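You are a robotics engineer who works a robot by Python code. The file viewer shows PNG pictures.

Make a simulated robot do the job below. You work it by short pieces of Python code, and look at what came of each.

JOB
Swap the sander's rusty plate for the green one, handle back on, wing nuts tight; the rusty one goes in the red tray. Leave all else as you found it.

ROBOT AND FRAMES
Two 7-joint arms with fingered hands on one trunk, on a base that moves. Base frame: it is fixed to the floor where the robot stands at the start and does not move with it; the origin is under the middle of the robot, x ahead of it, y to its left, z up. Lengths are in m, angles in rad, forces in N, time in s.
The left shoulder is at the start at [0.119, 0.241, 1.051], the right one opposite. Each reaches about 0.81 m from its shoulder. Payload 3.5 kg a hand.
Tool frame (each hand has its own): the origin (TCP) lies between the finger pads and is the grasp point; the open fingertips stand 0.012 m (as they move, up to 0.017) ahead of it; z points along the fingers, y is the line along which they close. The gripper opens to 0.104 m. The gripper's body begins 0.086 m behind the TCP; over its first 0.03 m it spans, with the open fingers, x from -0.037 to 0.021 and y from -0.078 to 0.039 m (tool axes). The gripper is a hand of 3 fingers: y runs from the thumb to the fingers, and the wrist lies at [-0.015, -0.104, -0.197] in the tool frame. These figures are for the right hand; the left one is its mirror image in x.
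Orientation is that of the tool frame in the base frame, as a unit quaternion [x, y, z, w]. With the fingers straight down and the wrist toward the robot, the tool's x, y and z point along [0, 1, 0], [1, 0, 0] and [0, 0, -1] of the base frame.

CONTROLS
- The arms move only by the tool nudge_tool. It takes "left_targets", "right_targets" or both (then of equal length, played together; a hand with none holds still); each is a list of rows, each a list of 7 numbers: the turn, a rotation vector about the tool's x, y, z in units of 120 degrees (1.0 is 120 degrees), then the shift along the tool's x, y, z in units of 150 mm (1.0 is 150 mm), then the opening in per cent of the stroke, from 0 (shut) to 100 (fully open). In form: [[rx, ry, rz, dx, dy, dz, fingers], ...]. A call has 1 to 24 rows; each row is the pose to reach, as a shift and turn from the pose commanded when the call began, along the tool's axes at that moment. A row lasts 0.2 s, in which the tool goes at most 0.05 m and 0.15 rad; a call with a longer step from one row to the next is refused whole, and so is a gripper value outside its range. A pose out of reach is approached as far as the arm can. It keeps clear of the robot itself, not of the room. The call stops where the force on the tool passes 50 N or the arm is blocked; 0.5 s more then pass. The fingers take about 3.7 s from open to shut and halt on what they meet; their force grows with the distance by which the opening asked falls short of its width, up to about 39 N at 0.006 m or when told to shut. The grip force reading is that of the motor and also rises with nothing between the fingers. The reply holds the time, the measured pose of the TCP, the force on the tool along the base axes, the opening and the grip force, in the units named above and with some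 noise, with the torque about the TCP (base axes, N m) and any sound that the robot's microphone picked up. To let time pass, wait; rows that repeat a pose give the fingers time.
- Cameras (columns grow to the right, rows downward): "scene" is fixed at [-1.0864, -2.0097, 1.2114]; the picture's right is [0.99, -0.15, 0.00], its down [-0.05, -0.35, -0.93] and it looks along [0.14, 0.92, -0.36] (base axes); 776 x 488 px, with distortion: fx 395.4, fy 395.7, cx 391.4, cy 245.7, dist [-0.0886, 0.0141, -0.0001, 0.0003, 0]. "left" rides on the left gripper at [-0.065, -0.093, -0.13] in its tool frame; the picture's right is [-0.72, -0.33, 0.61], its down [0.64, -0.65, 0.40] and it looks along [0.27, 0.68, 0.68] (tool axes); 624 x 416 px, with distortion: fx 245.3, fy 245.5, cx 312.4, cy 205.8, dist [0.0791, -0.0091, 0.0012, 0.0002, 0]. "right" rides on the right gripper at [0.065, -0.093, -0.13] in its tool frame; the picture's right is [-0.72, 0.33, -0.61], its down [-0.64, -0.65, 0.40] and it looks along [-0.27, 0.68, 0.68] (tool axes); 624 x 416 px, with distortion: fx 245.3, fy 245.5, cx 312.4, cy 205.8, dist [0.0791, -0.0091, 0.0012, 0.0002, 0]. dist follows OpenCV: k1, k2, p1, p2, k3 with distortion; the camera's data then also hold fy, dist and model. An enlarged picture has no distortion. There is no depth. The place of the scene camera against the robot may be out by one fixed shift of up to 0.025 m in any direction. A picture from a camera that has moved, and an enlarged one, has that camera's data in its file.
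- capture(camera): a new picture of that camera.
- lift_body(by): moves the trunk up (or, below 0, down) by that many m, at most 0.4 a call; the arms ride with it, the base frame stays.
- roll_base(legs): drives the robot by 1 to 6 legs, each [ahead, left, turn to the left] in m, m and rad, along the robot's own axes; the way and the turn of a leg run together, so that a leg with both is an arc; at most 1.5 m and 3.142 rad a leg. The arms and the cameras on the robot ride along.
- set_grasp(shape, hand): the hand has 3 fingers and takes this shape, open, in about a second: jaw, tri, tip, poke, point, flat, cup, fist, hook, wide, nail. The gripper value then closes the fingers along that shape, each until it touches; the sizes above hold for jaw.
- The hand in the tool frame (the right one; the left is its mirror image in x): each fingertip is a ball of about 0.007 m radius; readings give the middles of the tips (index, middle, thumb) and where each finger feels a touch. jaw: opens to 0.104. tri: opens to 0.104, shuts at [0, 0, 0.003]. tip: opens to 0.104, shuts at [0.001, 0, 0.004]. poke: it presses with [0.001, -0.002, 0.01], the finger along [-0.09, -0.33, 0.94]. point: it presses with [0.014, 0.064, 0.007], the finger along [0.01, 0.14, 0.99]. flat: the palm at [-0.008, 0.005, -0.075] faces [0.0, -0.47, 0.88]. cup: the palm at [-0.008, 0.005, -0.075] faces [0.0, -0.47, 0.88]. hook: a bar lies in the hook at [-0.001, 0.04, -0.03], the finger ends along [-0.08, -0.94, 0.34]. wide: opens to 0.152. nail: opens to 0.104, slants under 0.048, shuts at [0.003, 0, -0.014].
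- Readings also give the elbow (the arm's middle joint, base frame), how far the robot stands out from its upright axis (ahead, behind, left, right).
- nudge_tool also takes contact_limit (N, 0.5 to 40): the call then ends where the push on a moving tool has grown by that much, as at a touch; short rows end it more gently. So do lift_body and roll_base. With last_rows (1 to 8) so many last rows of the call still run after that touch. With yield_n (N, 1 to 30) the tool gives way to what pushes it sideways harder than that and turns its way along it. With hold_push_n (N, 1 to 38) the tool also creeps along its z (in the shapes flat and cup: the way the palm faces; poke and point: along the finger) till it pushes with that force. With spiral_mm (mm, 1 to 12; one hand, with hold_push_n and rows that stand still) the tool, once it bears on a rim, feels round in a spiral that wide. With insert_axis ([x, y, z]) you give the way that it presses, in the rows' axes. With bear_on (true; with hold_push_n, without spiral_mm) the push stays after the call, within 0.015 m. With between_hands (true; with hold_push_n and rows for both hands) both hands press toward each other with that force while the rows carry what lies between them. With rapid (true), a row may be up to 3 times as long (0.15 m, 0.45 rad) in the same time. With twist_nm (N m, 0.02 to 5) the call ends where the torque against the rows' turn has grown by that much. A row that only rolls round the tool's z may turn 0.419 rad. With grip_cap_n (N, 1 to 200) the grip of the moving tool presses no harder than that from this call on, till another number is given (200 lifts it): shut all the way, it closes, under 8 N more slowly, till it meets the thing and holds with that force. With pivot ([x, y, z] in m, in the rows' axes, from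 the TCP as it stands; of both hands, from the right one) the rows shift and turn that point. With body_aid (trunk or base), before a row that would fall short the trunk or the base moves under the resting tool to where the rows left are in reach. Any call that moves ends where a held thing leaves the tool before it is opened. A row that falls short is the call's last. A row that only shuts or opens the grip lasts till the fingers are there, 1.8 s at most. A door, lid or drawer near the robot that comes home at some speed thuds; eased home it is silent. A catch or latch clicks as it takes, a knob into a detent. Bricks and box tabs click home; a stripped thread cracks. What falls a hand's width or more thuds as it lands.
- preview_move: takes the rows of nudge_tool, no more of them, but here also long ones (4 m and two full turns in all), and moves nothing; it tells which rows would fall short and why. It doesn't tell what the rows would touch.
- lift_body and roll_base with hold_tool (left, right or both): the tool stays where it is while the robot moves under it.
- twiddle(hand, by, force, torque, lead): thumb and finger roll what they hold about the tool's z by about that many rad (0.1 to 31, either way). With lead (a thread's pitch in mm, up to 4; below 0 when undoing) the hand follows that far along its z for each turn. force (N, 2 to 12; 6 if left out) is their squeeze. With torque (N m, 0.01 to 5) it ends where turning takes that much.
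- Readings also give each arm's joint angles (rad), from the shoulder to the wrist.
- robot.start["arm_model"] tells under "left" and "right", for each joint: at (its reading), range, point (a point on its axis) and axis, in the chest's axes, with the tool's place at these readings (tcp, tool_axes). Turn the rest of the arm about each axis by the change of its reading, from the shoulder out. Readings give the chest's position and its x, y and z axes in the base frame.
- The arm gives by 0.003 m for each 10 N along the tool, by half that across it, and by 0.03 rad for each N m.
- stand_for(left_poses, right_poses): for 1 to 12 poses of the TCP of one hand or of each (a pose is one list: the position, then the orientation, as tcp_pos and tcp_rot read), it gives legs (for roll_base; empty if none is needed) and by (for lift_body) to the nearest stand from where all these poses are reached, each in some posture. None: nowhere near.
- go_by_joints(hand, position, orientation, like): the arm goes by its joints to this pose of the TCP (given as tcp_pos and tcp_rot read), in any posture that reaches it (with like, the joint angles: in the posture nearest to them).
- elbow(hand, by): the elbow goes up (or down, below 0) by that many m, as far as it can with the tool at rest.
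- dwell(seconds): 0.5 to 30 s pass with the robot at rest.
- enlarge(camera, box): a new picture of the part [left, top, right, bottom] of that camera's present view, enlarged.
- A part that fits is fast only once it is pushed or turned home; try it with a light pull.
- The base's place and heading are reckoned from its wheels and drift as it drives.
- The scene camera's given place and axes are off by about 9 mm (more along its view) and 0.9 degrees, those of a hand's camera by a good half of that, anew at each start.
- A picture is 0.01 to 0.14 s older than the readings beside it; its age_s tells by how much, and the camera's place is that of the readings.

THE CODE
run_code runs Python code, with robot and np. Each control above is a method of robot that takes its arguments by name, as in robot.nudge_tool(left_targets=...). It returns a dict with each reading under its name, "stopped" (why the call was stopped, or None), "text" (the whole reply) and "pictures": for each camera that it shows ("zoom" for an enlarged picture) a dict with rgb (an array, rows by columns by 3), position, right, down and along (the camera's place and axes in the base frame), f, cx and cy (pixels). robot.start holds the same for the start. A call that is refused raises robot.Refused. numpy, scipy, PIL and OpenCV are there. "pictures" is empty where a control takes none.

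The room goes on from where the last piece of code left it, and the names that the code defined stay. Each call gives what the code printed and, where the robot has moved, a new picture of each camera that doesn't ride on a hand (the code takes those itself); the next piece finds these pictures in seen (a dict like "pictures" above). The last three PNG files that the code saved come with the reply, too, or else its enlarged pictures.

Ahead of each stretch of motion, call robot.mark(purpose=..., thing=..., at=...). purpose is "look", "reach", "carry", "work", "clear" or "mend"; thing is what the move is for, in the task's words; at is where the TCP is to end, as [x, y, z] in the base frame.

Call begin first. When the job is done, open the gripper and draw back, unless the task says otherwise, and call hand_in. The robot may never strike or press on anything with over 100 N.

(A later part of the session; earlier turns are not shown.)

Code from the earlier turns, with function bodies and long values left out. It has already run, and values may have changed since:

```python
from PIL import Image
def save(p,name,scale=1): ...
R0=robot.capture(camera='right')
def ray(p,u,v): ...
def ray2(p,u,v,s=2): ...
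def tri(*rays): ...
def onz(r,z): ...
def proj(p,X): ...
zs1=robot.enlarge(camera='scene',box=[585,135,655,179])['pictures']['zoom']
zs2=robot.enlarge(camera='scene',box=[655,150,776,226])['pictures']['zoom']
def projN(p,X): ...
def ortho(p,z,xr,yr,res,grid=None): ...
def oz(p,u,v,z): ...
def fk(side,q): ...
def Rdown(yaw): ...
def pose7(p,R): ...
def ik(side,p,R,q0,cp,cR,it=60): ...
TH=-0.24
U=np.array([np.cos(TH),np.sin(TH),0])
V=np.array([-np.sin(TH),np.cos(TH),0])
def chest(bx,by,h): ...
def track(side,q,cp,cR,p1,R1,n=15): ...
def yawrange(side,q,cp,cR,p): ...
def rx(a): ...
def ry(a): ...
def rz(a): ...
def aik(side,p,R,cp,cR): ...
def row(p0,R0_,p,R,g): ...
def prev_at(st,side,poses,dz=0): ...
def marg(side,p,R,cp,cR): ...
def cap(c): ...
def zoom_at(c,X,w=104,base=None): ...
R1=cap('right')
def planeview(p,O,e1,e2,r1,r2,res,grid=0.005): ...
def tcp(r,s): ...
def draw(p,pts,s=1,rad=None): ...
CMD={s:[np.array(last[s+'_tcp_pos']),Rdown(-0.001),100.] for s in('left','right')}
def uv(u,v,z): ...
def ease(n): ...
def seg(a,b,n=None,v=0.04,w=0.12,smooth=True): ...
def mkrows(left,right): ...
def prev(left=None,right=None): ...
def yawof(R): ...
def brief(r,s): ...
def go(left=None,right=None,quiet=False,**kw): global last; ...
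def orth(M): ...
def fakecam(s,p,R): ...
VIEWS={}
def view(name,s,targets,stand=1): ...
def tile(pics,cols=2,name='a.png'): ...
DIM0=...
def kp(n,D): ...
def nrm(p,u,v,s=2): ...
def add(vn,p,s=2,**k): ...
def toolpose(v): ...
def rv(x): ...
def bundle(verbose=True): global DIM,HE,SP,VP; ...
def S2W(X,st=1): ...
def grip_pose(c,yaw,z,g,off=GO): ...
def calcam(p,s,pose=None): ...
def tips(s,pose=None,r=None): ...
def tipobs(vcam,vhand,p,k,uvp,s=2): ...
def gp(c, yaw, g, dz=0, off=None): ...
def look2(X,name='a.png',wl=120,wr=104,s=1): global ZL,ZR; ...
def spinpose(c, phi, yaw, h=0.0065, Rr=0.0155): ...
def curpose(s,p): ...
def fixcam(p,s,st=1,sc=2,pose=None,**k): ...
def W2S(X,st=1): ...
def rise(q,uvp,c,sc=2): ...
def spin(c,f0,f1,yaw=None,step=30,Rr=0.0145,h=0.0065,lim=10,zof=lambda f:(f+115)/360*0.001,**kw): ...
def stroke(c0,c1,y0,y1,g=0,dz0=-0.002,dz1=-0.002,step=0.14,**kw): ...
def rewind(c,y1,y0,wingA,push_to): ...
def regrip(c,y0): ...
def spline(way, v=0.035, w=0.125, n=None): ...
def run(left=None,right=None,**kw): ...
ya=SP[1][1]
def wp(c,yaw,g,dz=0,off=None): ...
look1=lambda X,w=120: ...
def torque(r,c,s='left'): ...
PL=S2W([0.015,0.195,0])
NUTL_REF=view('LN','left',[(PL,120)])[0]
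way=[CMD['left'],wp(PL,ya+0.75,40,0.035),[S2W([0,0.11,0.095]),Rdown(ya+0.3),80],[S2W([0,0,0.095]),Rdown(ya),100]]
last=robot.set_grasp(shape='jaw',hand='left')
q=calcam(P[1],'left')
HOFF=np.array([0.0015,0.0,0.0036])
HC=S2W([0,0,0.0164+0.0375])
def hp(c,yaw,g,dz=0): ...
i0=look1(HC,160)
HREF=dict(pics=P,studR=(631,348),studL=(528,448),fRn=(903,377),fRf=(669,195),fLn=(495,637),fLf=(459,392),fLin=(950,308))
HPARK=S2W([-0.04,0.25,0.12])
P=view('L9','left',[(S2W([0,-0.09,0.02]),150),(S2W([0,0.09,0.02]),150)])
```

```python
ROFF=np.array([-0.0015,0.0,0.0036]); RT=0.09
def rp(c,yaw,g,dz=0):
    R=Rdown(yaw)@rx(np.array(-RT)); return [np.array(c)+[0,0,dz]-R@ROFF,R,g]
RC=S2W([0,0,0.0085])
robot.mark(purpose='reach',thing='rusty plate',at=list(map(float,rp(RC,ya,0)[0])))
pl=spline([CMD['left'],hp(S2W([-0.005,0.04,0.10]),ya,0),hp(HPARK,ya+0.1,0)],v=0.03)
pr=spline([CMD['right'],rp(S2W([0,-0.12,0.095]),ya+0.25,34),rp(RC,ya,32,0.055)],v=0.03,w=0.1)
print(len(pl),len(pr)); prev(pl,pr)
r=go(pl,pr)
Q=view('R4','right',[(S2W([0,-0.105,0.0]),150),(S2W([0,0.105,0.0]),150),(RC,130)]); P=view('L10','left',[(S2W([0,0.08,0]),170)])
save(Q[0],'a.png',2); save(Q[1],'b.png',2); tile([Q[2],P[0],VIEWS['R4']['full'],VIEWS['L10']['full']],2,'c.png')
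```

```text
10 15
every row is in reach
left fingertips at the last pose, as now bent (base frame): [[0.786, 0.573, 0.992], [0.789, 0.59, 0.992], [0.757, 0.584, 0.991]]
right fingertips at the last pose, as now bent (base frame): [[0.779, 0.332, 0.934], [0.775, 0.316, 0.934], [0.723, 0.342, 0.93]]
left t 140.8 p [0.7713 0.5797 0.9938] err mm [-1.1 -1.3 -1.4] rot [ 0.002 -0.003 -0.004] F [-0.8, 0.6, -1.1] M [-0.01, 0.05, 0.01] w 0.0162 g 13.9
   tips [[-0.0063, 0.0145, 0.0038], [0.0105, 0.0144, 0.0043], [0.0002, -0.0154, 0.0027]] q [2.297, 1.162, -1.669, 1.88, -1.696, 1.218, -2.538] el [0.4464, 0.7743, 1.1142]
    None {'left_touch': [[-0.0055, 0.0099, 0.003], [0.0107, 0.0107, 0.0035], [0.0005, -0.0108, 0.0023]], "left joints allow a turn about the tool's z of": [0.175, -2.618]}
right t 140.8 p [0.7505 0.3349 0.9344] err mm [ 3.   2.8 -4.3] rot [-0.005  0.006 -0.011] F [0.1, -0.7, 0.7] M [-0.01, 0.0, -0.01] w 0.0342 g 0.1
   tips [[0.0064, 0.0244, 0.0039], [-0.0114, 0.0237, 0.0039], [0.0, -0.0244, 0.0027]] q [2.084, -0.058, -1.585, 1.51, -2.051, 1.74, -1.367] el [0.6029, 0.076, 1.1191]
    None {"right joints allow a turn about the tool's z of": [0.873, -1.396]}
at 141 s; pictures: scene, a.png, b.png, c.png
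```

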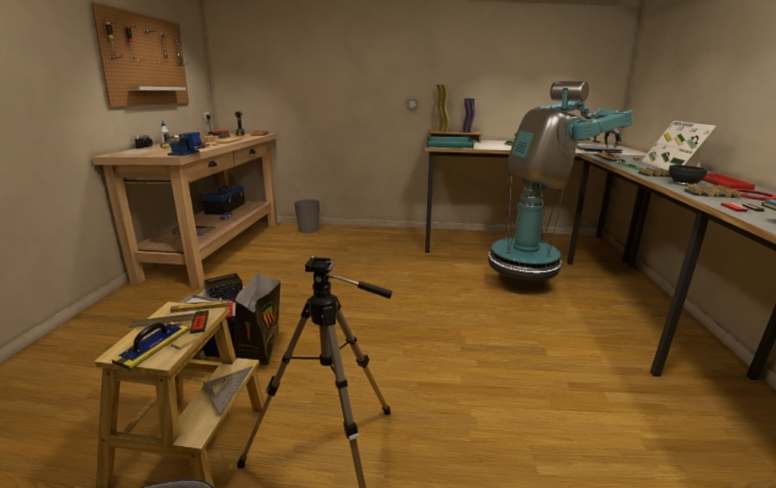

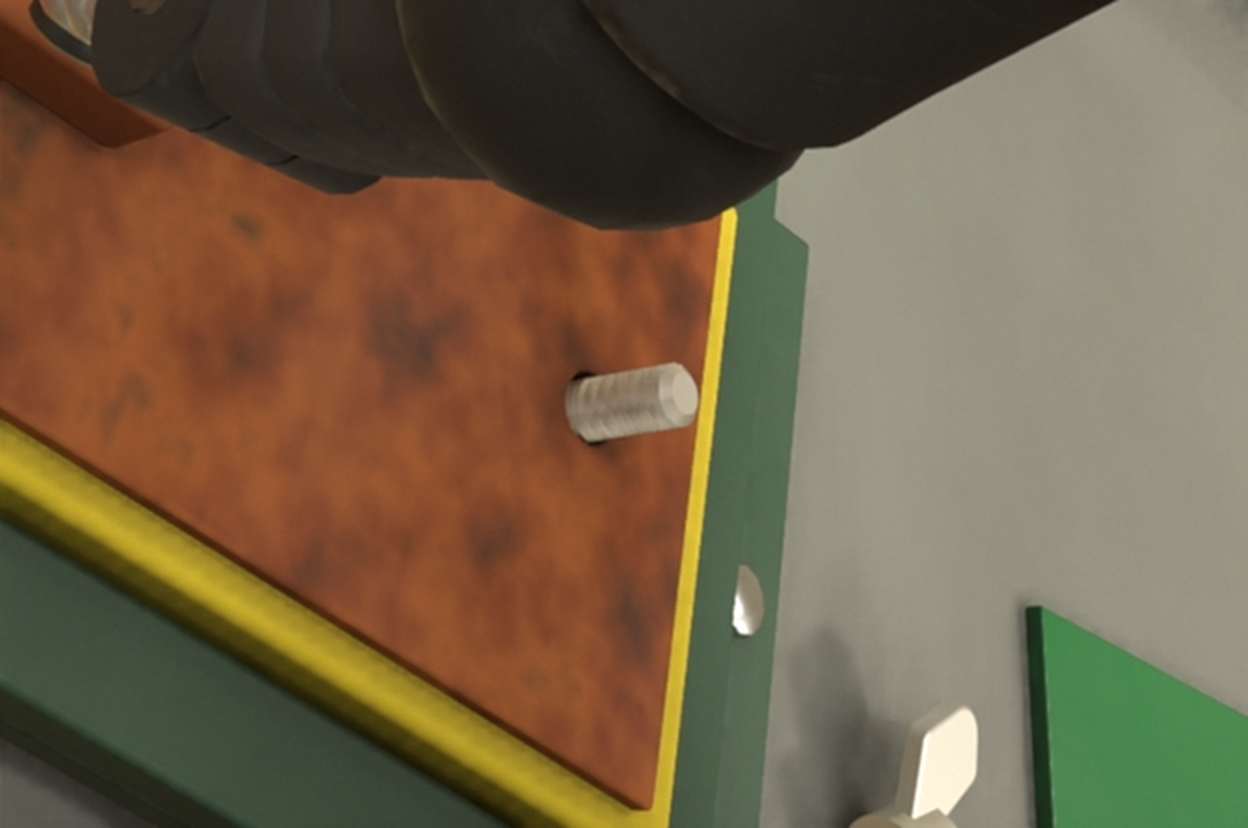

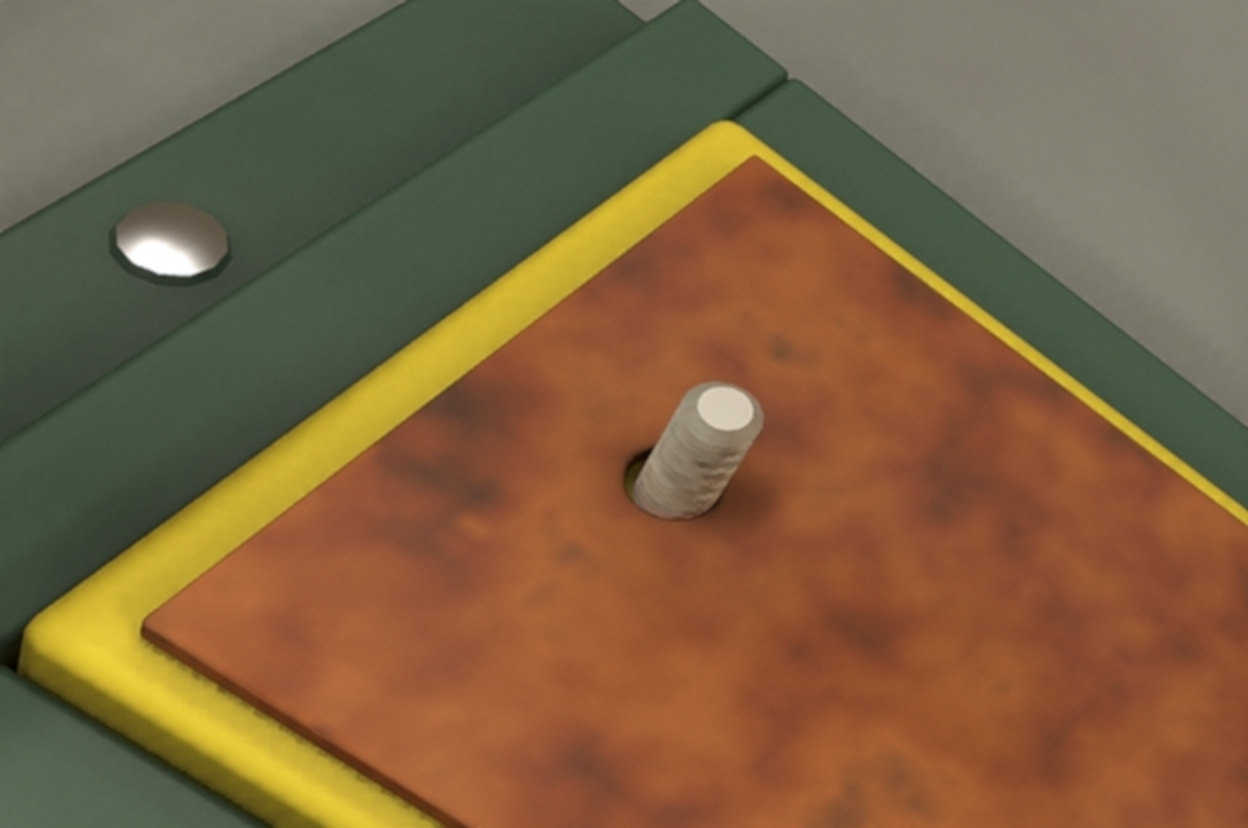

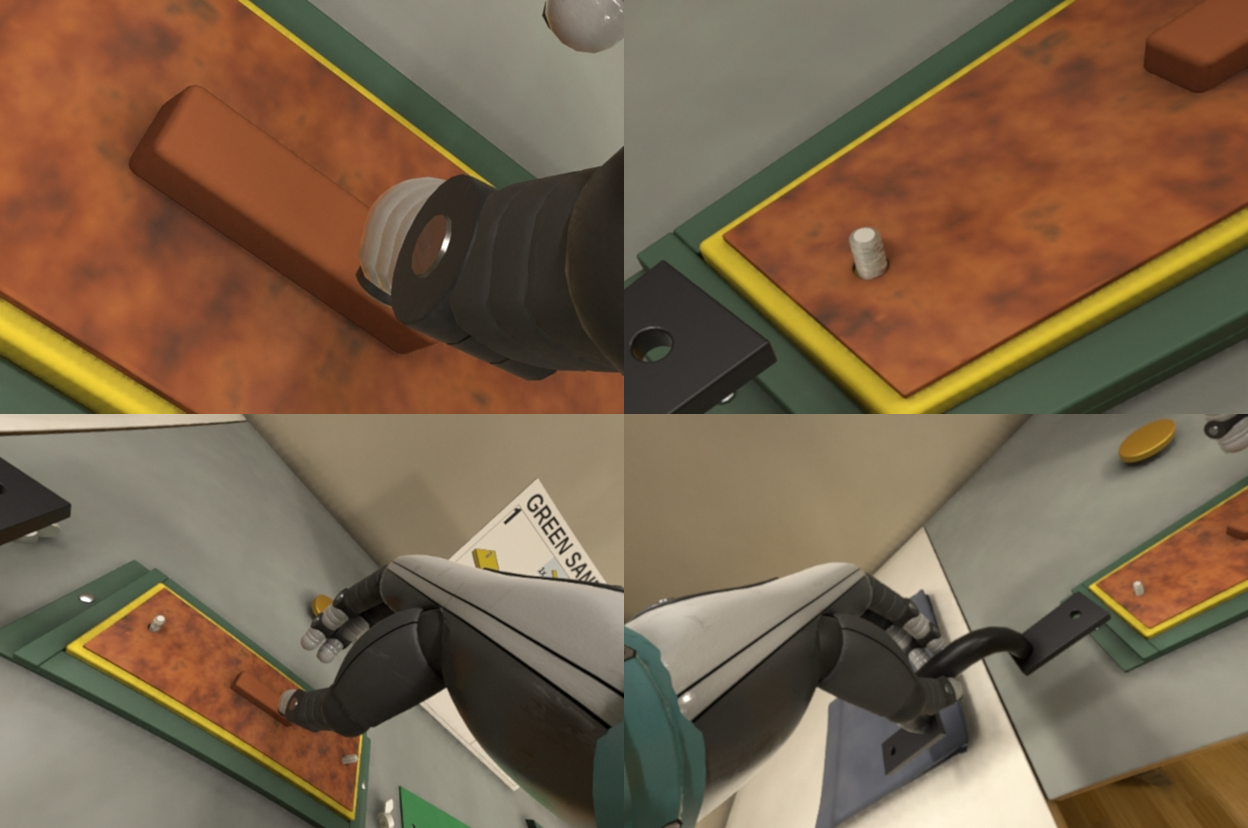

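```python
DIM0['st']=0.0138
_kp=kp
def kp(n,D):
    if n[0]=='t': return np.array([0,(-1 if n[1]=='R' else 1)*D['s'],D['st']])
    if n[0]=='h': return np.array([0,(-1 if n[1]=='R' else 1)*D['s'],0.0])
    if n[0]=='g': return np.array([0,(-1 if n[1]=='R' else 1)*D['s'],D['fh']])
    return _kp(n,D)
add('R4',Q[0],tR=(686,396),jRf=(808,246)); add('R4',Q[1],tL=(725,408),sL=(172,240))
add('L8',HREF['pics'][0],tR=(631,348)); add('L8',HREF['pics'][1],tL=(528,448))
zj=zoom_at('right',S2W([0,0.135,-0.015]),220); tp=toolpose(VIEWS['R4']); T=tips('right',tp)
zt=zoom_at('right',(T[0]+T[1])/2)
save(zj,'a.png',2); Image.fromarray(draw(calcam(zt,'right',tp),T,2,0.007)).save('b.png')
q=calcam(Q[2],'right',tp)
for n,uvp in dict(nearL=(130,163),nearR=(403,352)).items(): print(n,W2S(onz(ray(q,*uvp),SP[1][0][2])))
for h in(0.009,0.01,0.011,0.012): print(h,W2S(onz(ray(q,156,143),SP[1][0][2]+h)),W2S(onz(ray(q,195,85),SP[1][0][2]+h)))
```

```text
nearL [-0.0059  0.0289  0.    ]
nearR [-0.006  -0.0299  0.    ]
0.009 [-0.0055  0.0291  0.009 ] [0.0068 0.0285 0.009 ]
0.01 [-0.006   0.0293  0.01  ] [0.0061 0.0287 0.01  ]
0.011 [-0.0065  0.0295  0.011 ] [0.0055 0.029  0.011 ]
0.012 [-0.0071  0.0298  0.012 ] [0.0049 0.0292 0.012 ]
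at 141 s; pictures: a.png, b.png
```

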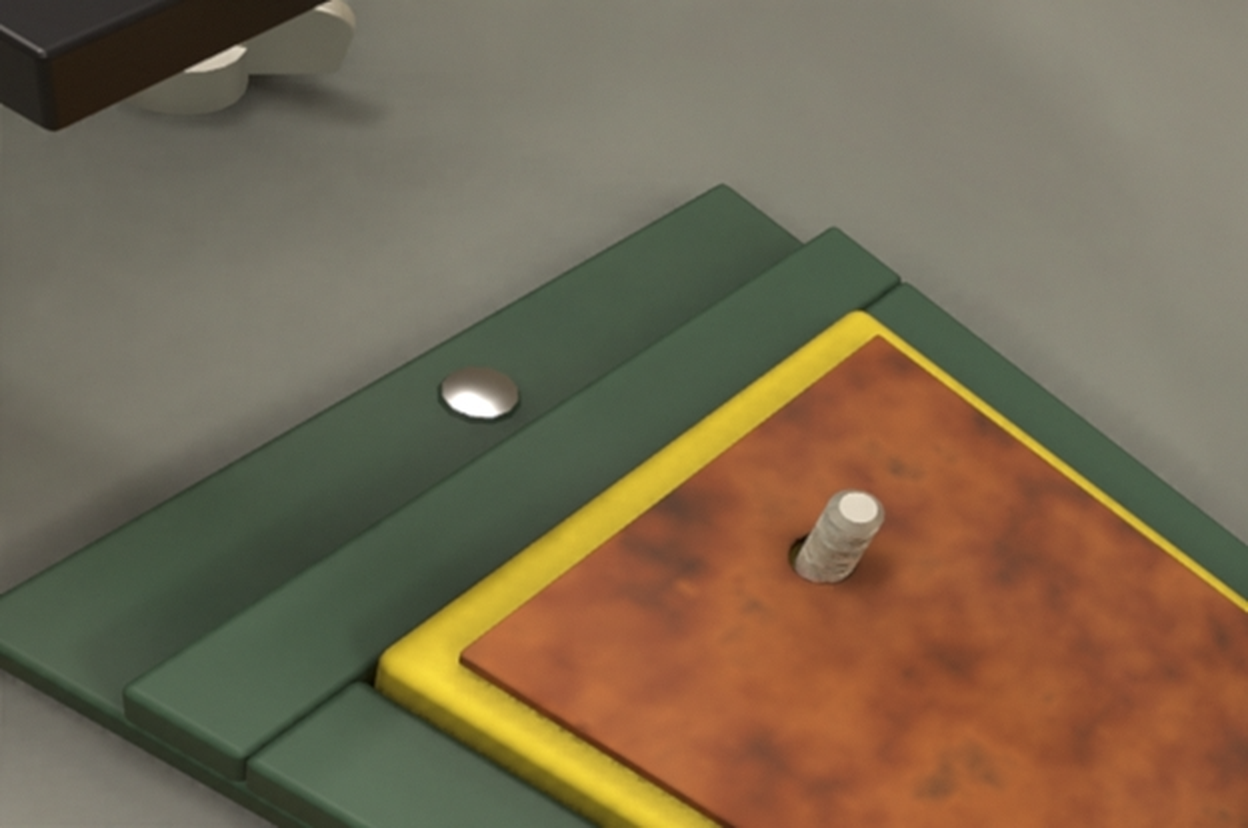

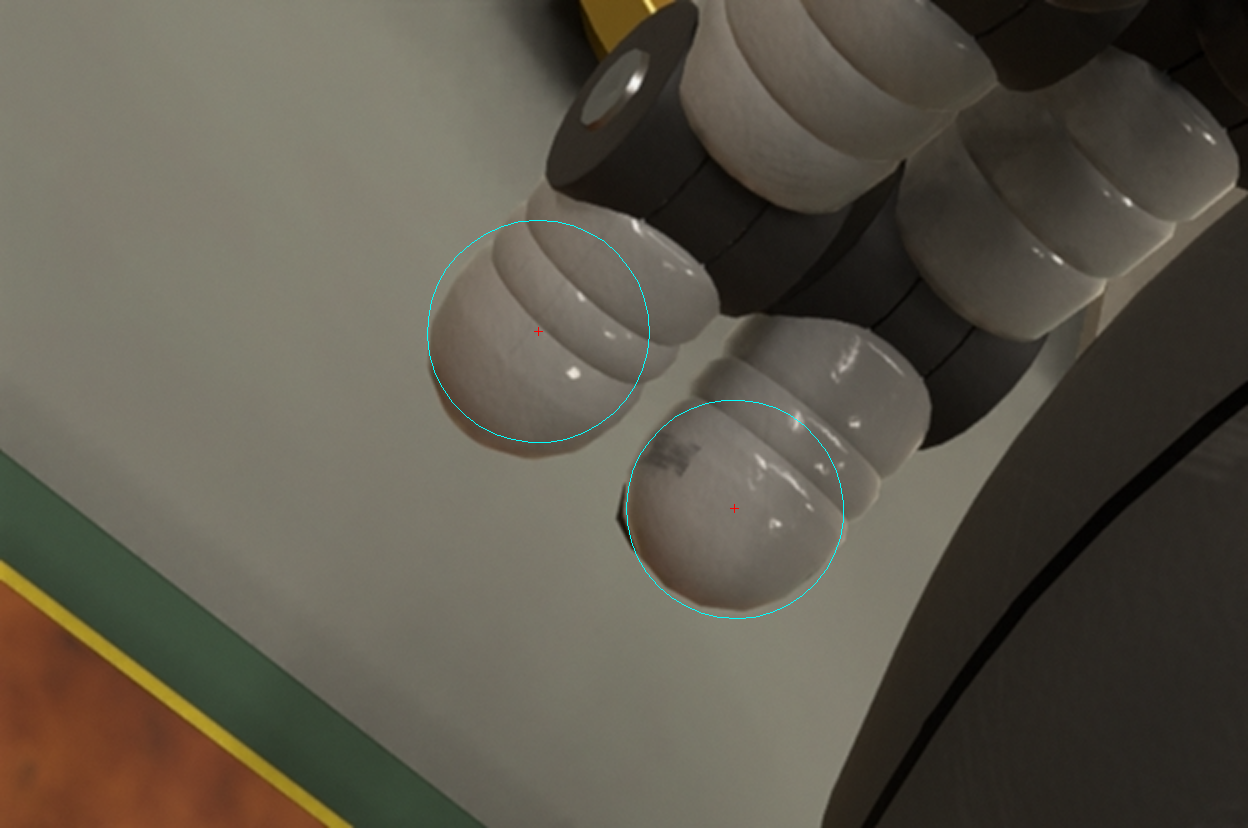

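```python
add('R4',zj,jLf=(723,183),wLf=(835,226),wLn=(125,690),sL=(480,393))
tipobs('R4','R4',zt,0,(538,348)); tipobs('R4','R4',zt,1,(736,501))
bundle(); ya=SP[1][1]
def sync(s,vn):
    tp=VP[vn] if vn in VP else toolpose(VIEWS[vn]); CMD[s][0]=tp[0].copy(); CMD[s][1]=tp[1].copy()
sync('right','R4')
RT=0.0; ZP=SP[1][0][2]; RC=S2W([0,0,0.0089])   # TCP 12.5 mm over the plate
r=go(seg(CMD['right'],rp(RC,ya,22,0.002),5)+[rp(RC,ya,22,0.002)],contact_limit=4)
tile([zoom_at('right',RC,130),zoom_at('left',RC,104)])
```

```text
rms 0.8020889181784193 [('R0', 'fRnb', array([-2.3,  2. ])), ('L0', 'fLin', array([-2.8,  0.6])), ('L1', 'fLnb', array([1.5, 2.3])), ('R2', 'fRnb', array([-0.7,  3.1])), ('R2', 'fRfb', array([-2.5,  1.8]))]
{'fw': np.float64(13.62), 'fo': np.float64(110.75), 'fi': np.float64(42.3), 'fh': np.float64(8.08), 'nh': np.float64(8.27), 's': np.float64(97.12), 'pw': np.float64(31.8), 'pl': np.float64(113.89), 'sl': np.float64(140.58), 'js': np.float64(-15.9), 'jw': np.float64(48.12), 'jl': np.float64(148.2), 'j0': np.float64(-17.32), 'wl': np.float64(132.07), 'j1': np.float64(-9.16), 'jb': np.float64(0.05), 'ja': np.float64(0.04), 'st': np.float64(13.79)}
HE L [-0.0024 -0.0026 -0.0044  0.0011 -0.0043  0.007 ] [0.0005 0.0005 0.0005 0.0018 0.0014 0.0017]
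HE R [-0.0008  0.001   0.0026 -0.0082  0.0009  0.    ] [0.0006 0.0006 0.0006 0.002  0.0015 0.0019]
{0: (array([0.7463, 0.3334, 0.872 ]), np.float64(-0.25729749892564474)), 1: (array([0.7474, 0.3306, 0.872 ]), np.float64(-0.25961329666957267))} [0.0005 0.001  0.0009 0.0026 0.0004 0.0004 0.0017]
L0 [-0.0001  0.0002  0.     -0.0009  0.0004  0.0008]
L1 [-0.0001  0.0002  0.0001 -0.     -0.0002  0.0003]
L2 [-0.0002 -0.0008 -0.0001 -0.0001  0.0001 -0.001 ]
L3 [ 0.0003  0.0012  0.0003 -0.     -0.0004 -0.0018]
L5 [ 0.0002  0.0005  0.0001  0.0002 -0.      0.    ]
L6 [-0.0001 -0.0008  0.0005  0.001   0.0009  0.0002]
L7 [ 0.0002 -0.0003 -0.0004 -0.0009 -0.      0.0005]
L8 [-0.0003 -0.0002 -0.0003  0.0005 -0.0004  0.0002]
R0 [ 0.0001 -0.0002  0.0004  0.0003 -0.0012 -0.001 ]
R1 [-0.0003 -0.0003 -0.0001 -0.0012  0.0002  0.0001]
R2 [ 0.0001  0.0002 -0.0001  0.0007 -0.0004  0.0016]
R4 [ 0.0003  0.0003 -0.0004  0.0002  0.0007 -0.0004]
Traceback (most recent call last):
  File "code56", line 8, in <module>
    r=go(seg(CMD['right'],rp(RC,ya,22,0.002),5)+[rp(RC,ya,22,0.002)],contact_limit=4)
  File "code15", line 29, in go
    r=robot.nudge_tool(**mkrows(left,right),**kw); last=r
Refused: row 1 steps farther than a row can; nothing moved
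at 141 s; pictures: scene
```

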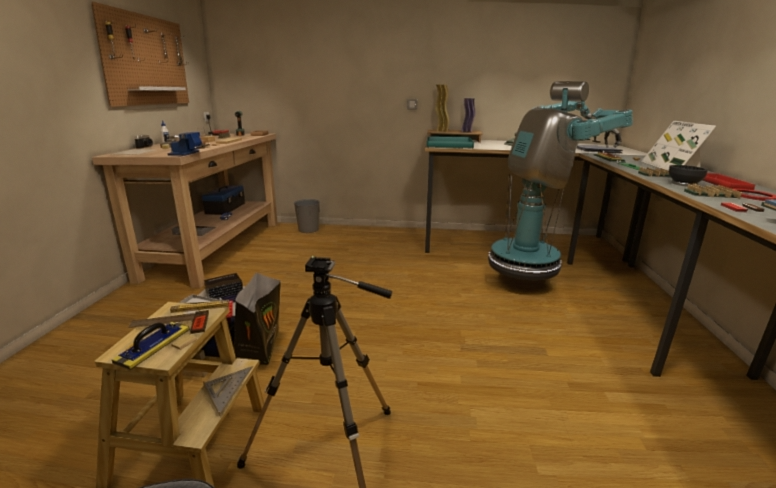

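```python
print(CMD['right'],rp(RC,ya,22,0.002)); print(np.array(mkrows(None,seg(CMD['right'],rp(RC,ya,22,0.002),5))['right_targets']))
```

```text
[array([0.751 , 0.3343, 0.9342]), array([[ 0.2665,  0.9606,  0.0791],
       [ 0.9638, -0.265 , -0.029 ],
       [-0.0069,  0.0839, -0.9964]]), 32.0] [array([0.7478, 0.3321, 0.8865]), array([[ 0.2567,  0.9665,  0.    ],
       [ 0.9665, -0.2567,  0.    ],
       [ 0.    ,  0.    , -1.    ]]), 22]
[[ 0.0059  0.0005 -0.0007 -0.0026 -0.0064  0.0466 30.5225]
 [ 0.0149  0.0013 -0.0017 -0.0067 -0.0162  0.1176 28.2725]
 [ 0.0252  0.0022 -0.0029 -0.0112 -0.0272  0.1979 25.7275]
 [ 0.0342  0.003  -0.004  -0.0153 -0.0369  0.2688 23.4775]
 [ 0.0401  0.0035 -0.0047 -0.0179 -0.0433  0.3154 22.    ]]
at 141 s; pictures: none, as the robot has not moved
```

```python
def goR(path,**kw): return go(None,path,**kw)
r=goR(seg(CMD['right'],rp(RC,ya,22,0.002),5)+[rp(RC,ya,22,0.002)],contact_limit=4)
tile([zoom_at('right',RC,130),zoom_at('left',RC,104)])
```

```text
right t 143.2 p [0.7468 0.3312 0.8876] err mm [-1.  -0.9  1.1] rot [-0.003 -0.01   0.   ] F [-0.8, -0.8, 0.3] M [0.0, 0.02, -0.01] w 0.0237 g 0.1
   tips [[0.0059, 0.0187, 0.0042], [-0.0107, 0.0188, 0.0034], [0.0003, -0.0196, 0.0027]] q [2.0, -0.031, -1.621, 1.527, -2.059, 1.676, -1.351] el [0.605, 0.0686, 1.0916]
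    None {"right joints allow a turn about the tool's z of": [0.873, -1.396]}
at 143 s; pictures: scene, a.png
```

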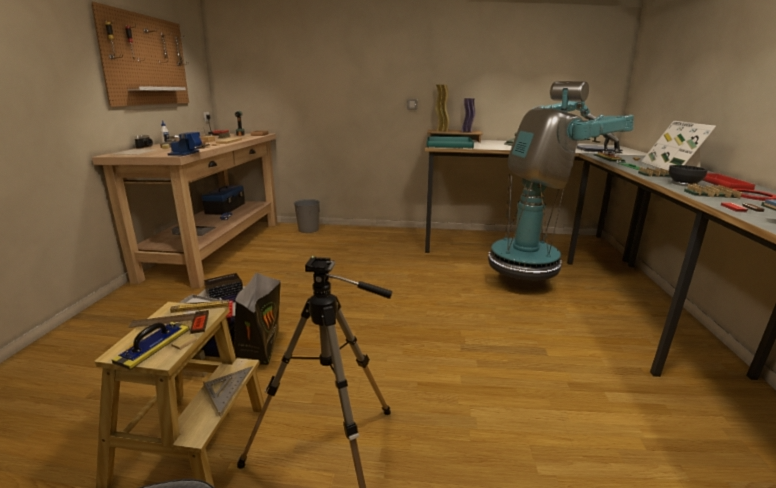

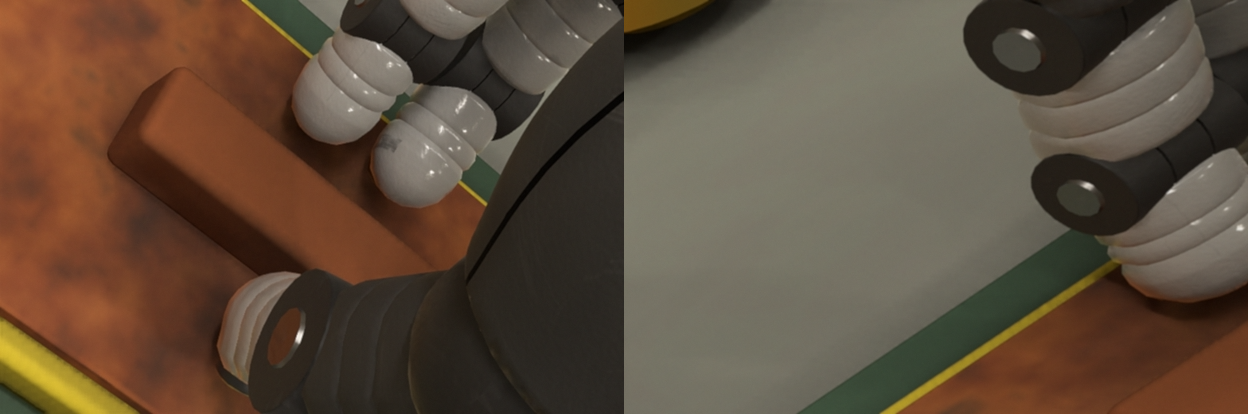

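```python
CMD['right'][0]=CMD['right'][0]+[-0.0006,-0.0005,0.0005]; CMD['right'][1]=rv([-0.002,-0.007,0])@CMD['right'][1]
def touchdown(c,yaw,g,dzs):
    for dz in dzs:
        r=goR([rp(c,yaw,g,dz)],quiet=True); print(dz,r['right_tcp_pos'],r['right_force'],r.get('right_touch'))
        if r.get('right_touch'): break
    return dz
dz=touchdown(RC,ya,22,[0.0005,-0.0003,-0.001,-0.0017,-0.0024]); DZR=dz+0.0005
r=goR([rp(RC,ya,0,DZR)]*4,grip_cap_n=12)
Q=view('R5','right',[(S2W([0,-0.105,0.0]),150),(S2W([0,0.105,0.0]),150),(RC,130)]); tile(Q+[zoom_at('left',S2W([0,0.08,0]),170)])
```

```text
0.0005 [0.75, 0.331, 0.8871] [-0.1, 1.1, 0.1] None
-0.0003 [0.7486, 0.3334, 0.8861] [-0.6, 0.6, -0.5] None
-0.001 [0.7489, 0.3324, 0.8857] [0.5, -1.0, 1.2] [None, [-0.0074, 0.0176, 0.012], [0.0025, -0.0228, 0.0117]]
right t 146.3 p [0.7487 0.3324 0.8852] err mm [0.9 0.3 1.2] rot [ 0.01  -0.003  0.001] F [-1.2, 0.1, 0.7] M [0.01, 0.0, 0.02] w 0.0118 g 12.4
   tips [[0.0058, 0.0102, 0.0045], [-0.0108, 0.0116, 0.0029], [0.0002, -0.0135, 0.0017]] q [1.991, -0.028, -1.621, 1.52, -2.059, 1.663, -1.353] el [0.608, 0.0659, 1.0924]
    None {'right_mean force': [-0.68, 0.49, -0.03], 'right_touch': [[0.0055, 0.0059, 0.0043], [-0.0102, 0.0049, 0.0027], [-0.0004, -0.0086, 0.0029]], "right joints allow a turn about the tool's z of": [0.873, -1.396]}
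at 146 s; pictures: scene, a.png
```

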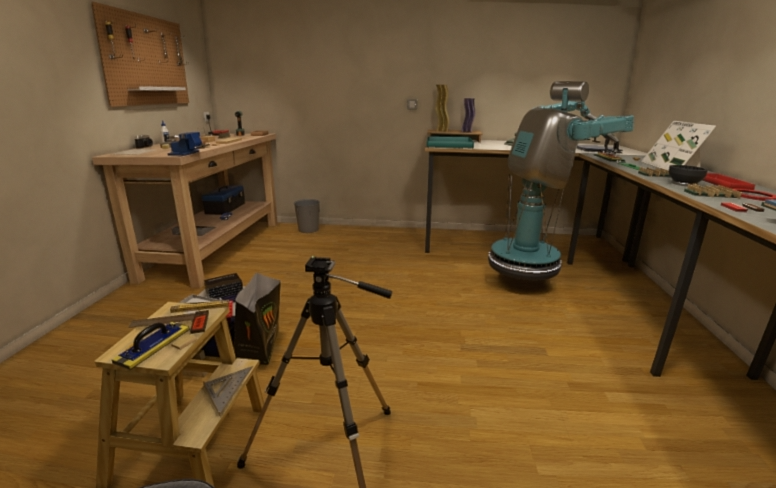

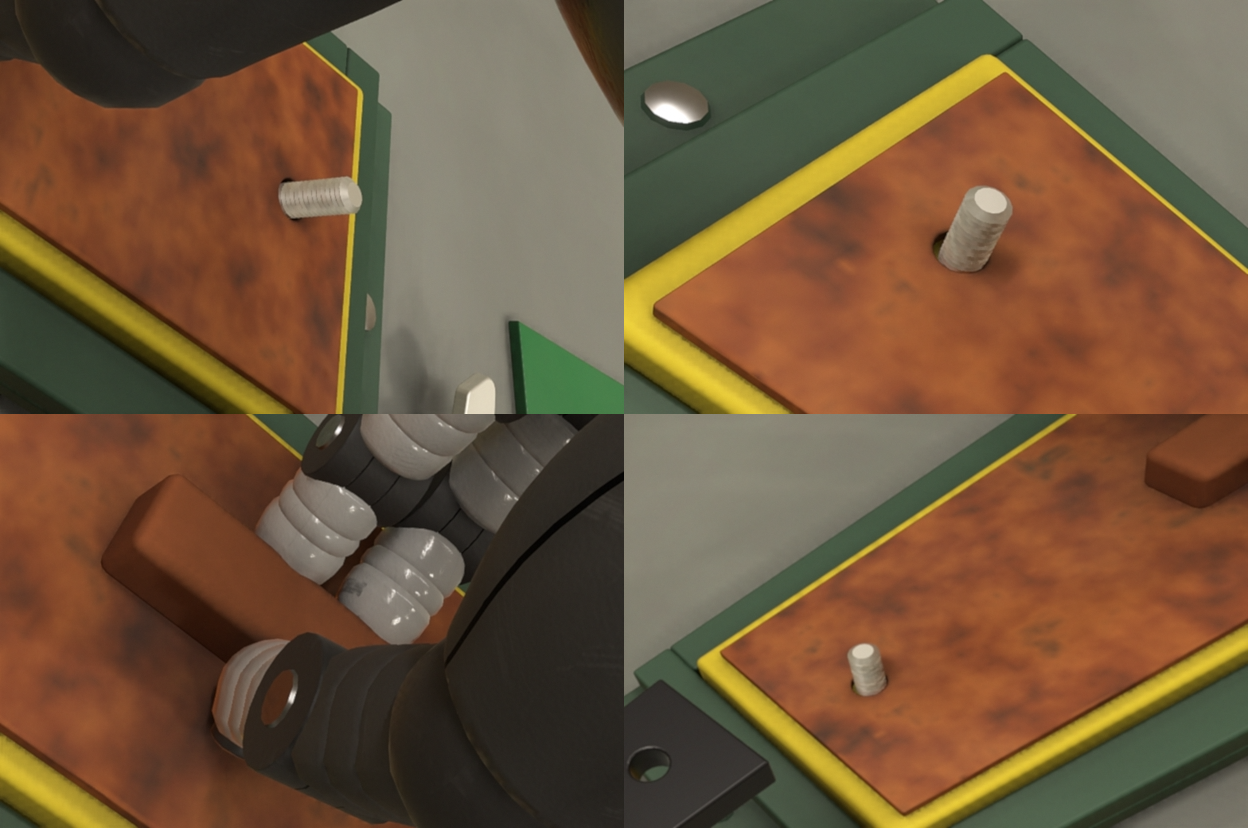

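```python
robot.mark(purpose='carry',thing='rusty plate',at=[0.80,-0.46,0.87])
r=goR([rp(RC,ya,0,DZR+d) for d in(0.003,0.008,0.014,0.023)]+[rp(RC,ya,0,DZR+0.023)]*2,contact_limit=8)
Q=view('R6','right',[(S2W([0,-0.105,0.023]),150),(S2W([0,0.105,0.023]),150),(RC+[0,0,0.023],130)]); tile(Q+[zoom_at('left',S2W([0,0.08,0]),170)])
save(zoom_at('scene',RC,60),'b.png')
```

```text
right t 147.9 p [0.7483 0.333  0.9074] err mm [0.5 0.9 0.4] rot [ 0.01  -0.003  0.001] F [0.2, -0.1, -4.5] M [0.01, -0.01, 0.0] w 0.0117 g 11.8
   tips [[0.0058, 0.0102, 0.0045], [-0.0108, 0.0116, 0.0029], [0.0002, -0.0135, 0.0017]] q [2.032, -0.03, -1.59, 1.51, -2.025, 1.689, -1.379] el [0.601, 0.0665, 1.1033]
    None {'right_mean force': [-0.02, -0.15, -3.73], 'right_touch': [[0.0058, 0.0046, 0.0025], [-0.0113, 0.0058, 0.0027], [0.0001, -0.0093, 0.0016]], "right joints allow a turn about the tool's z of": [0.873, -1.396]}
at 148 s; pictures: scene, a.png, b.png
```

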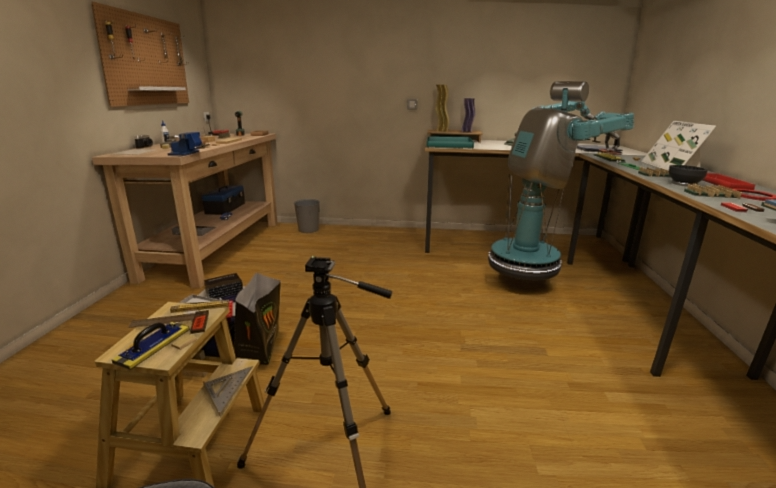

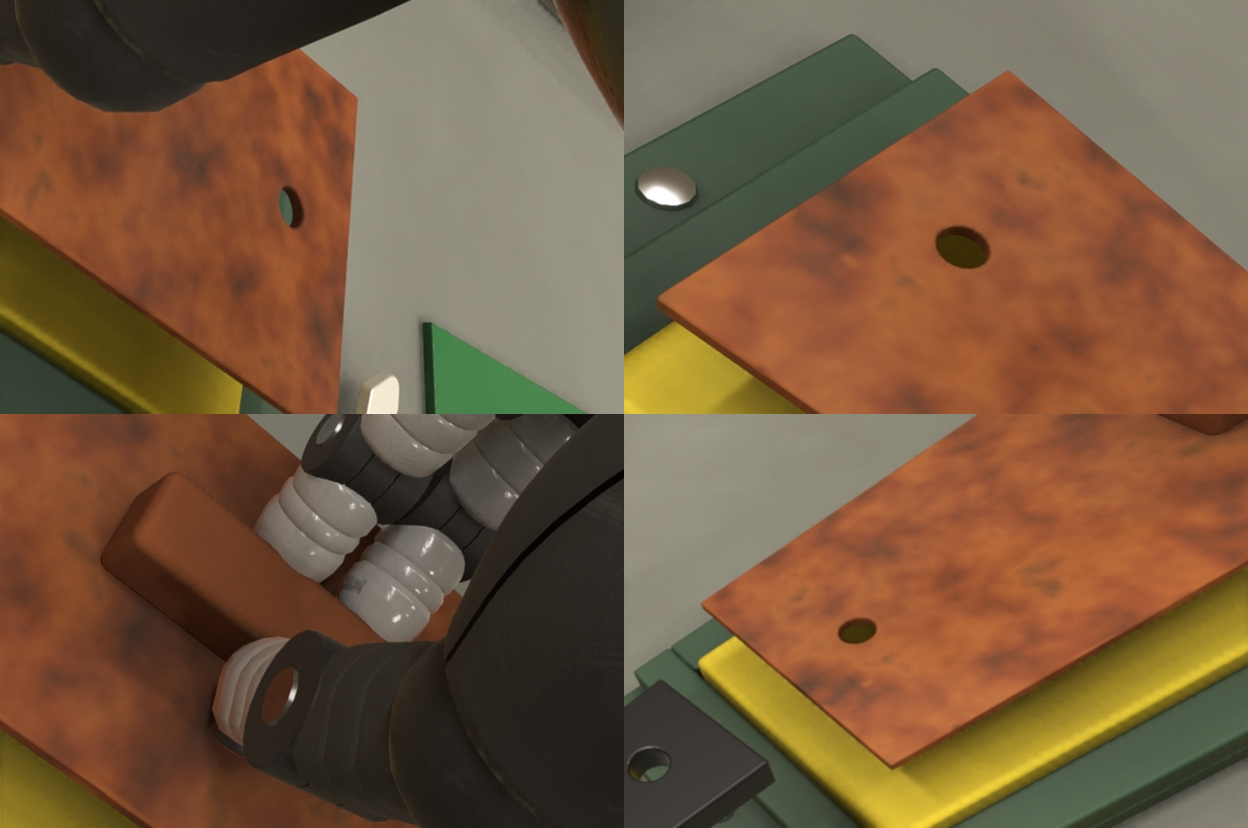

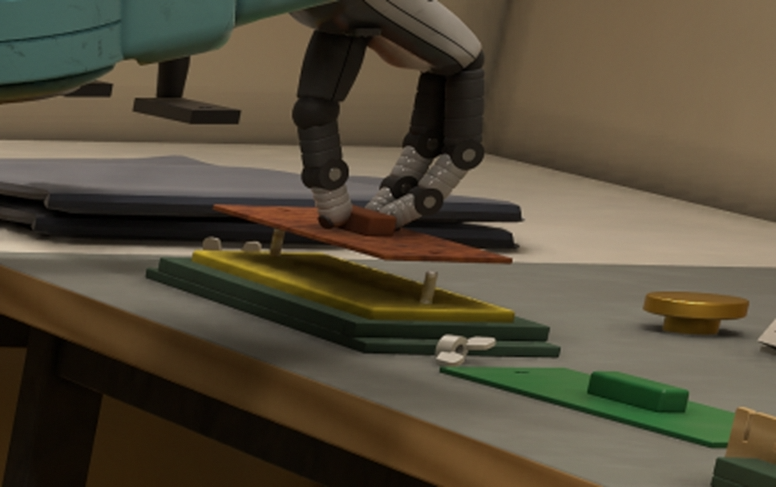

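```python
def scal(p,dR):
    q=dict(p)
    for k in('right','down','along'): q[k]=dR@p[k]
    return q
d_obs=np.array([ray2(zs1,*u)[1] for u in[(891,588),(188,456),(553,577)]]); pts=[S2W(kp(n,DIM),0) for n in('jRf','jLn','jRn')]
d_true=np.array([(p-zs1['position'])/np.linalg.norm(p-zs1['position']) for p in pts])
dR=rv(np.cross(d_obs,d_true).mean(0)); print(np.cross(d_obs,d_true))
s2=scal(zs2,dR)
for z in(0.875,0.885,0.895):
    print(z,[(np.round(p@U,3),np.round(p@V,3)) for p in[onz(ray2(s2,*u),z) for u in[(772,335),(1263,452),(955,447)]]])
for z in(0.92,0.93,0.94): print('bowl',z,[(np.round(p@U,3),np.round(p@V,3)) for p in[onz(ray2(s2,*u),z) for u in[(184,258),(655,294)]]])
print('bowl base',[(np.round(p@U,3),np.round(p@V,3)) for p in[onz(ray2(s2,*u),0.849) for u in[(203,452),(370,485)]]])
q0=calcam(R0['pictures']['right'],'right',VP['R0']); q1=calcam(R1,'right',VP['R1'])
ims=[planeview(q,uv(0.8,-0.2,0.885),-V,U,(-0.5,0.4),(-0.3,0.25),0.0008,0.05) for q in(q0,q1)]
Image.fromarray(np.vstack(ims)).save('a.png')
```

```text
[[ 0.0019 -0.0023 -0.0045]
 [ 0.0021 -0.0022 -0.0047]
 [ 0.0015 -0.002  -0.0054]]
0.875 [(np.float64(0.97), np.float64(-0.102)), (np.float64(0.967), np.float64(-0.377)), (np.float64(0.85), np.float64(-0.378))]
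0.885 [(np.float64(0.924), np.float64(-0.165)), (np.float64(0.922), np.float64(-0.432)), (np.float64(0.808), np.float64(-0.433))]
0.895 [(np.float64(0.878), np.float64(-0.227)), (np.float64(0.876), np.float64(-0.486)), (np.float64(0.765), np.float64(-0.487))]
bowl 0.92 [(np.float64(0.645), np.float64(-0.195)), (np.float64(0.787), np.float64(-0.28))]
bowl 0.93 [(np.float64(0.603), np.float64(-0.264)), (np.float64(0.741), np.float64(-0.346))]
bowl 0.94 [(np.float64(0.561), np.float64(-0.333)), (np.float64(0.694), np.float64(-0.413))]
bowl base [(np.float64(0.622), np.float64(-0.28)), (np.float64(0.65), np.float64(-0.347))]
at 148 s; pictures: a.png
```

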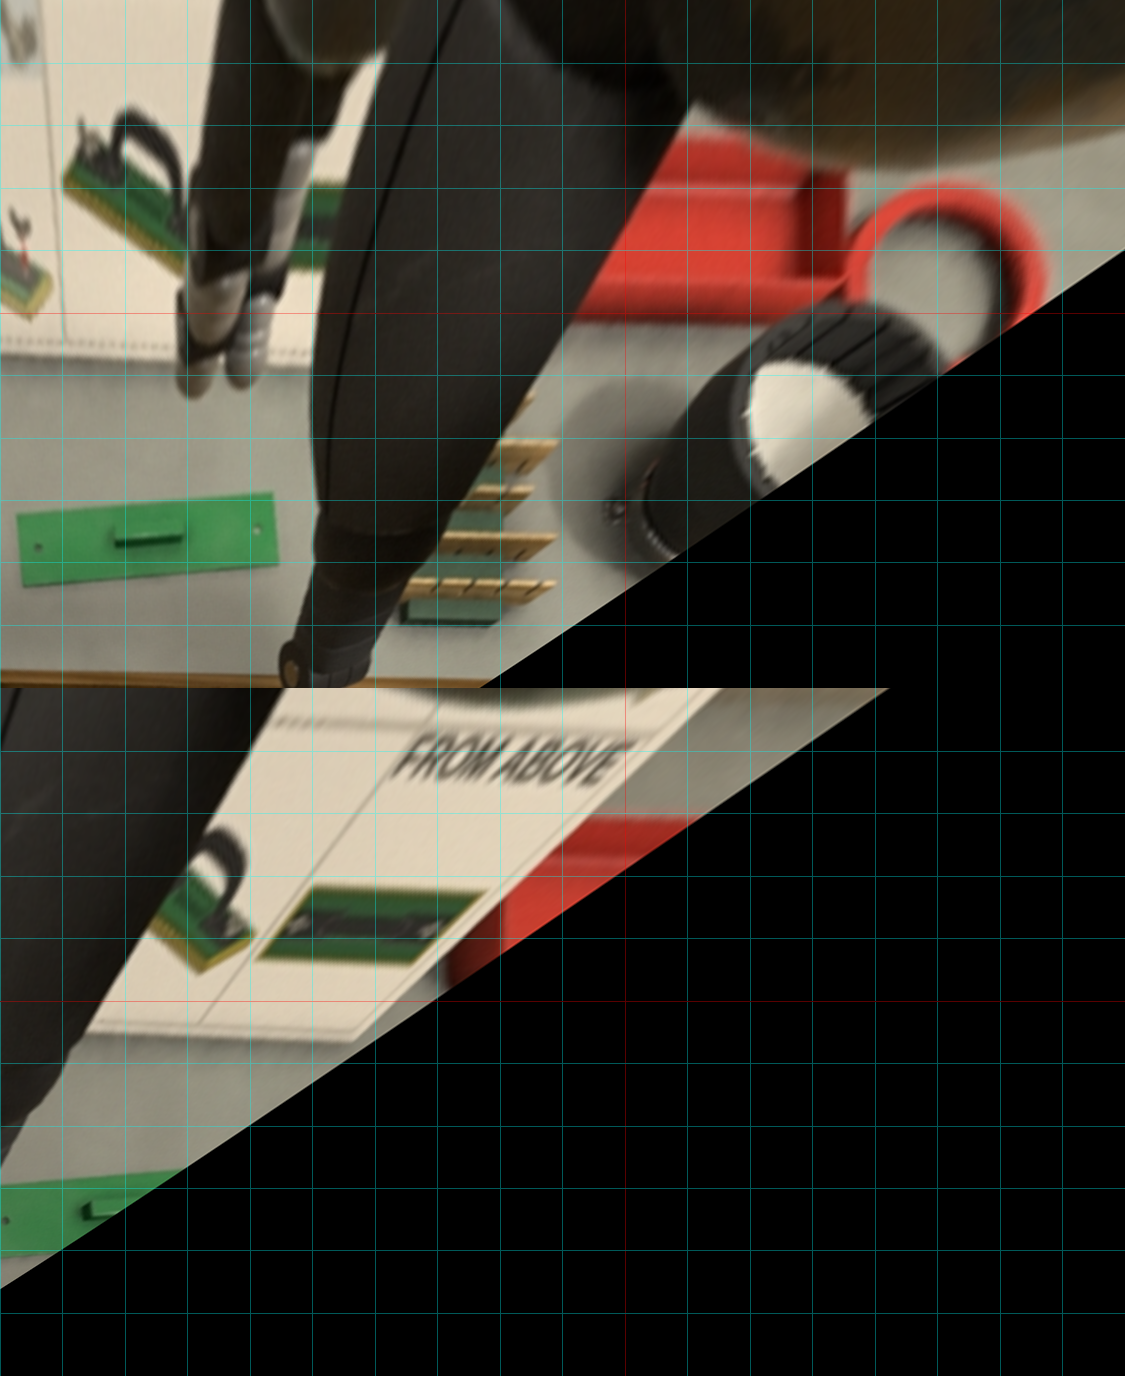

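```python
TR=uv(0.908,-0.245,0.865)
q2=calcam(VIEWS['R2']['full'],'right',VP['R2']); q0=calcam(R0['pictures']['right'],'right',VP['R0'])
g1=oz(q0,471,354,0.851); g2=oz(q0,617,509,0.851); GC=(g1+g2)/2; gy=np.arctan2(-(g1-g2)[0],(g1-g2)[1]); print(g1,g2,np.linalg.norm(g1-g2),GC,gy,TR)
tk=[('right',TR,TH),('right',TR+[0,0,0.1],TH),('right',GC+[0,0,0.012],gy),('right',GC+[0,0,0.1],gy),('right',uv(0.8,-0.1,0.97),TH)]
res=[]
for bx in np.arange(0.1,0.32,0.025):
    for by in np.arange(-0.2,0.12,0.025):
      for h in(-0.24,-0.12,0,0.12):
        if np.array([bx,by,0])@U>0.25: continue
        cp,cR=chest(bx,by,h); ms=[marg(s,p,Rdown(y),cp,cR) for s,p,y in tk]; res.append((min(ms),bx,by,h,np.round(ms,2)))
res.sort(key=lambda r:-r[0])
for r in res[:6]+[r for r in res if r[3]==0][:8]: print(np.round(r[:4],3),r[4])
```

```text
[0.6882 0.1168 0.851 ] [ 0.6561 -0.0752  0.851 ] 0.1946511869604406 [0.6722 0.0208 0.851 ] -0.16559639668442477 [ 0.8237 -0.4538  0.865 ]
[ 0.508  0.125 -0.05   0.12 ] [0.63 0.51 0.51 0.51 0.57]
[ 0.493  0.15  -0.05   0.12 ] [0.66 0.55 0.49 0.5  0.53]
[ 0.491  0.15  -0.025  0.12 ] [0.59 0.49 0.55 0.51 0.54]
[ 0.454  0.2   -0.     0.   ] [0.6  0.5  0.47 0.5  0.45]
[ 0.452  0.175 -0.     0.   ] [0.57 0.45 0.5  0.52 0.56]
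[ 0.448  0.1   -0.05   0.12 ] [0.56 0.45 0.52 0.52 0.6 ]
[ 0.454  0.2   -0.     0.   ] [0.6  0.5  0.47 0.5  0.45]
[ 0.452  0.175 -0.     0.   ] [0.57 0.45 0.5  0.52 0.56]
[ 0.444  0.15  -0.025  0.   ] [0.59 0.48 0.44 0.45 0.61]
[ 0.429  0.175 -0.025  0.   ] [0.65 0.53 0.43 0.45 0.55]
[ 0.411  0.2   -0.025  0.   ] [0.68 0.57 0.41 0.44 0.45]
[ 0.408  0.125 -0.025  0.   ] [0.53 0.41 0.45 0.45 0.63]
[0.408 0.2   0.025 0.   ] [0.53 0.41 0.43 0.49 0.47]
[ 0.392  0.15  -0.     0.   ] [0.51 0.39 0.5  0.52 0.61]
at 148 s; pictures: none, as the robot has not moved
```

```python
r=goR(seg(CMD['right'],rp(RC-0.01*U,ya,0,0.075),4),grip_cap_n=16)
def drive(legs):
    global last
    b0=np.array(last['chest position']); a0=np.array(last['chest axes'])
    last=robot.roll_base(legs=legs); print(last['stopped'],last['robot x, y, heading'])
    for s in CMD:
        p,R=tcp(last,s); c=cap(s); tp=toolpose(dict(side=s,pics=[c],read=last,cmd=[p+1,R])); dy=yawof(tp[1])-yawof(CMD[s][1])
        CMD[s][0]=tp[0]; CMD[s][1]=tp[1]; print(s,tp[0],dy,last[s+'_force'],last[s+'_grasp_force'],last.get(s+'_touch'))
    return last
if not r['stopped']:
    r=drive([[-0.015,-0.27,0]])
if not r['stopped']:
    way=[CMD['right'],rp(uv(0.72,0.0,0.97),TH,0),rp(uv(0.83,-0.2,0.97),TH,0),rp(uv(0.908,-0.245,0.925),TH,0)]
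    pr=spline(way,v=0.035); prev(None,pr)
Rx=cap('right'); save(Rx,'a.png',2)
```

```text
right t 149.1 p [0.7383 0.3348 0.9607] err mm [0.2 0.4 1.2] rot [ 0.01  -0.003  0.001] F [0.3, 0.3, -3.9] M [-0.01, 0.0, 0.01] w 0.0103 g 15.8
   tips [[0.0058, 0.0102, 0.0045], [-0.0107, 0.011, 0.003], [-0.0016, -0.0128, 0.0016]] q [2.159, -0.037, -1.557, 1.491, -1.902, 1.719, -1.405] el [0.5951, 0.0661, 1.1411]
    None {'right_touch': [[0.0044, 0.0053, 0.003], [-0.0117, 0.0064, 0.0035], [-0.0012, -0.0087, 0.0034]], "right joints allow a turn about the tool's z of": [0.873, -1.396]}
None [0.1777, 0.0046, -0.004]
left [0.7577 0.3138 0.9945] -0.006000792918388231 [-0.5, -0.4, -0.8] 13.8 [[-0.0051, 0.0103, 0.0025], [0.0104, 0.0103, 0.004], [0.0003, -0.0111, 0.002]]
right [0.7233 0.0669 0.961 ] -0.002724106804860682 [-0.2, 0.4, -3.9] 16.1 [[0.0064, 0.0059, 0.0035], [-0.0111, 0.005, 0.0029], [0.0002, -0.0092, 0.0019]]
every row is in reach
right fingertips at the last pose, as now bent (base frame): [[0.835, -0.448, 0.924], [0.831, -0.464, 0.925], [0.81, -0.447, 0.926]]
at 151 s; pictures: scene, a.png
```

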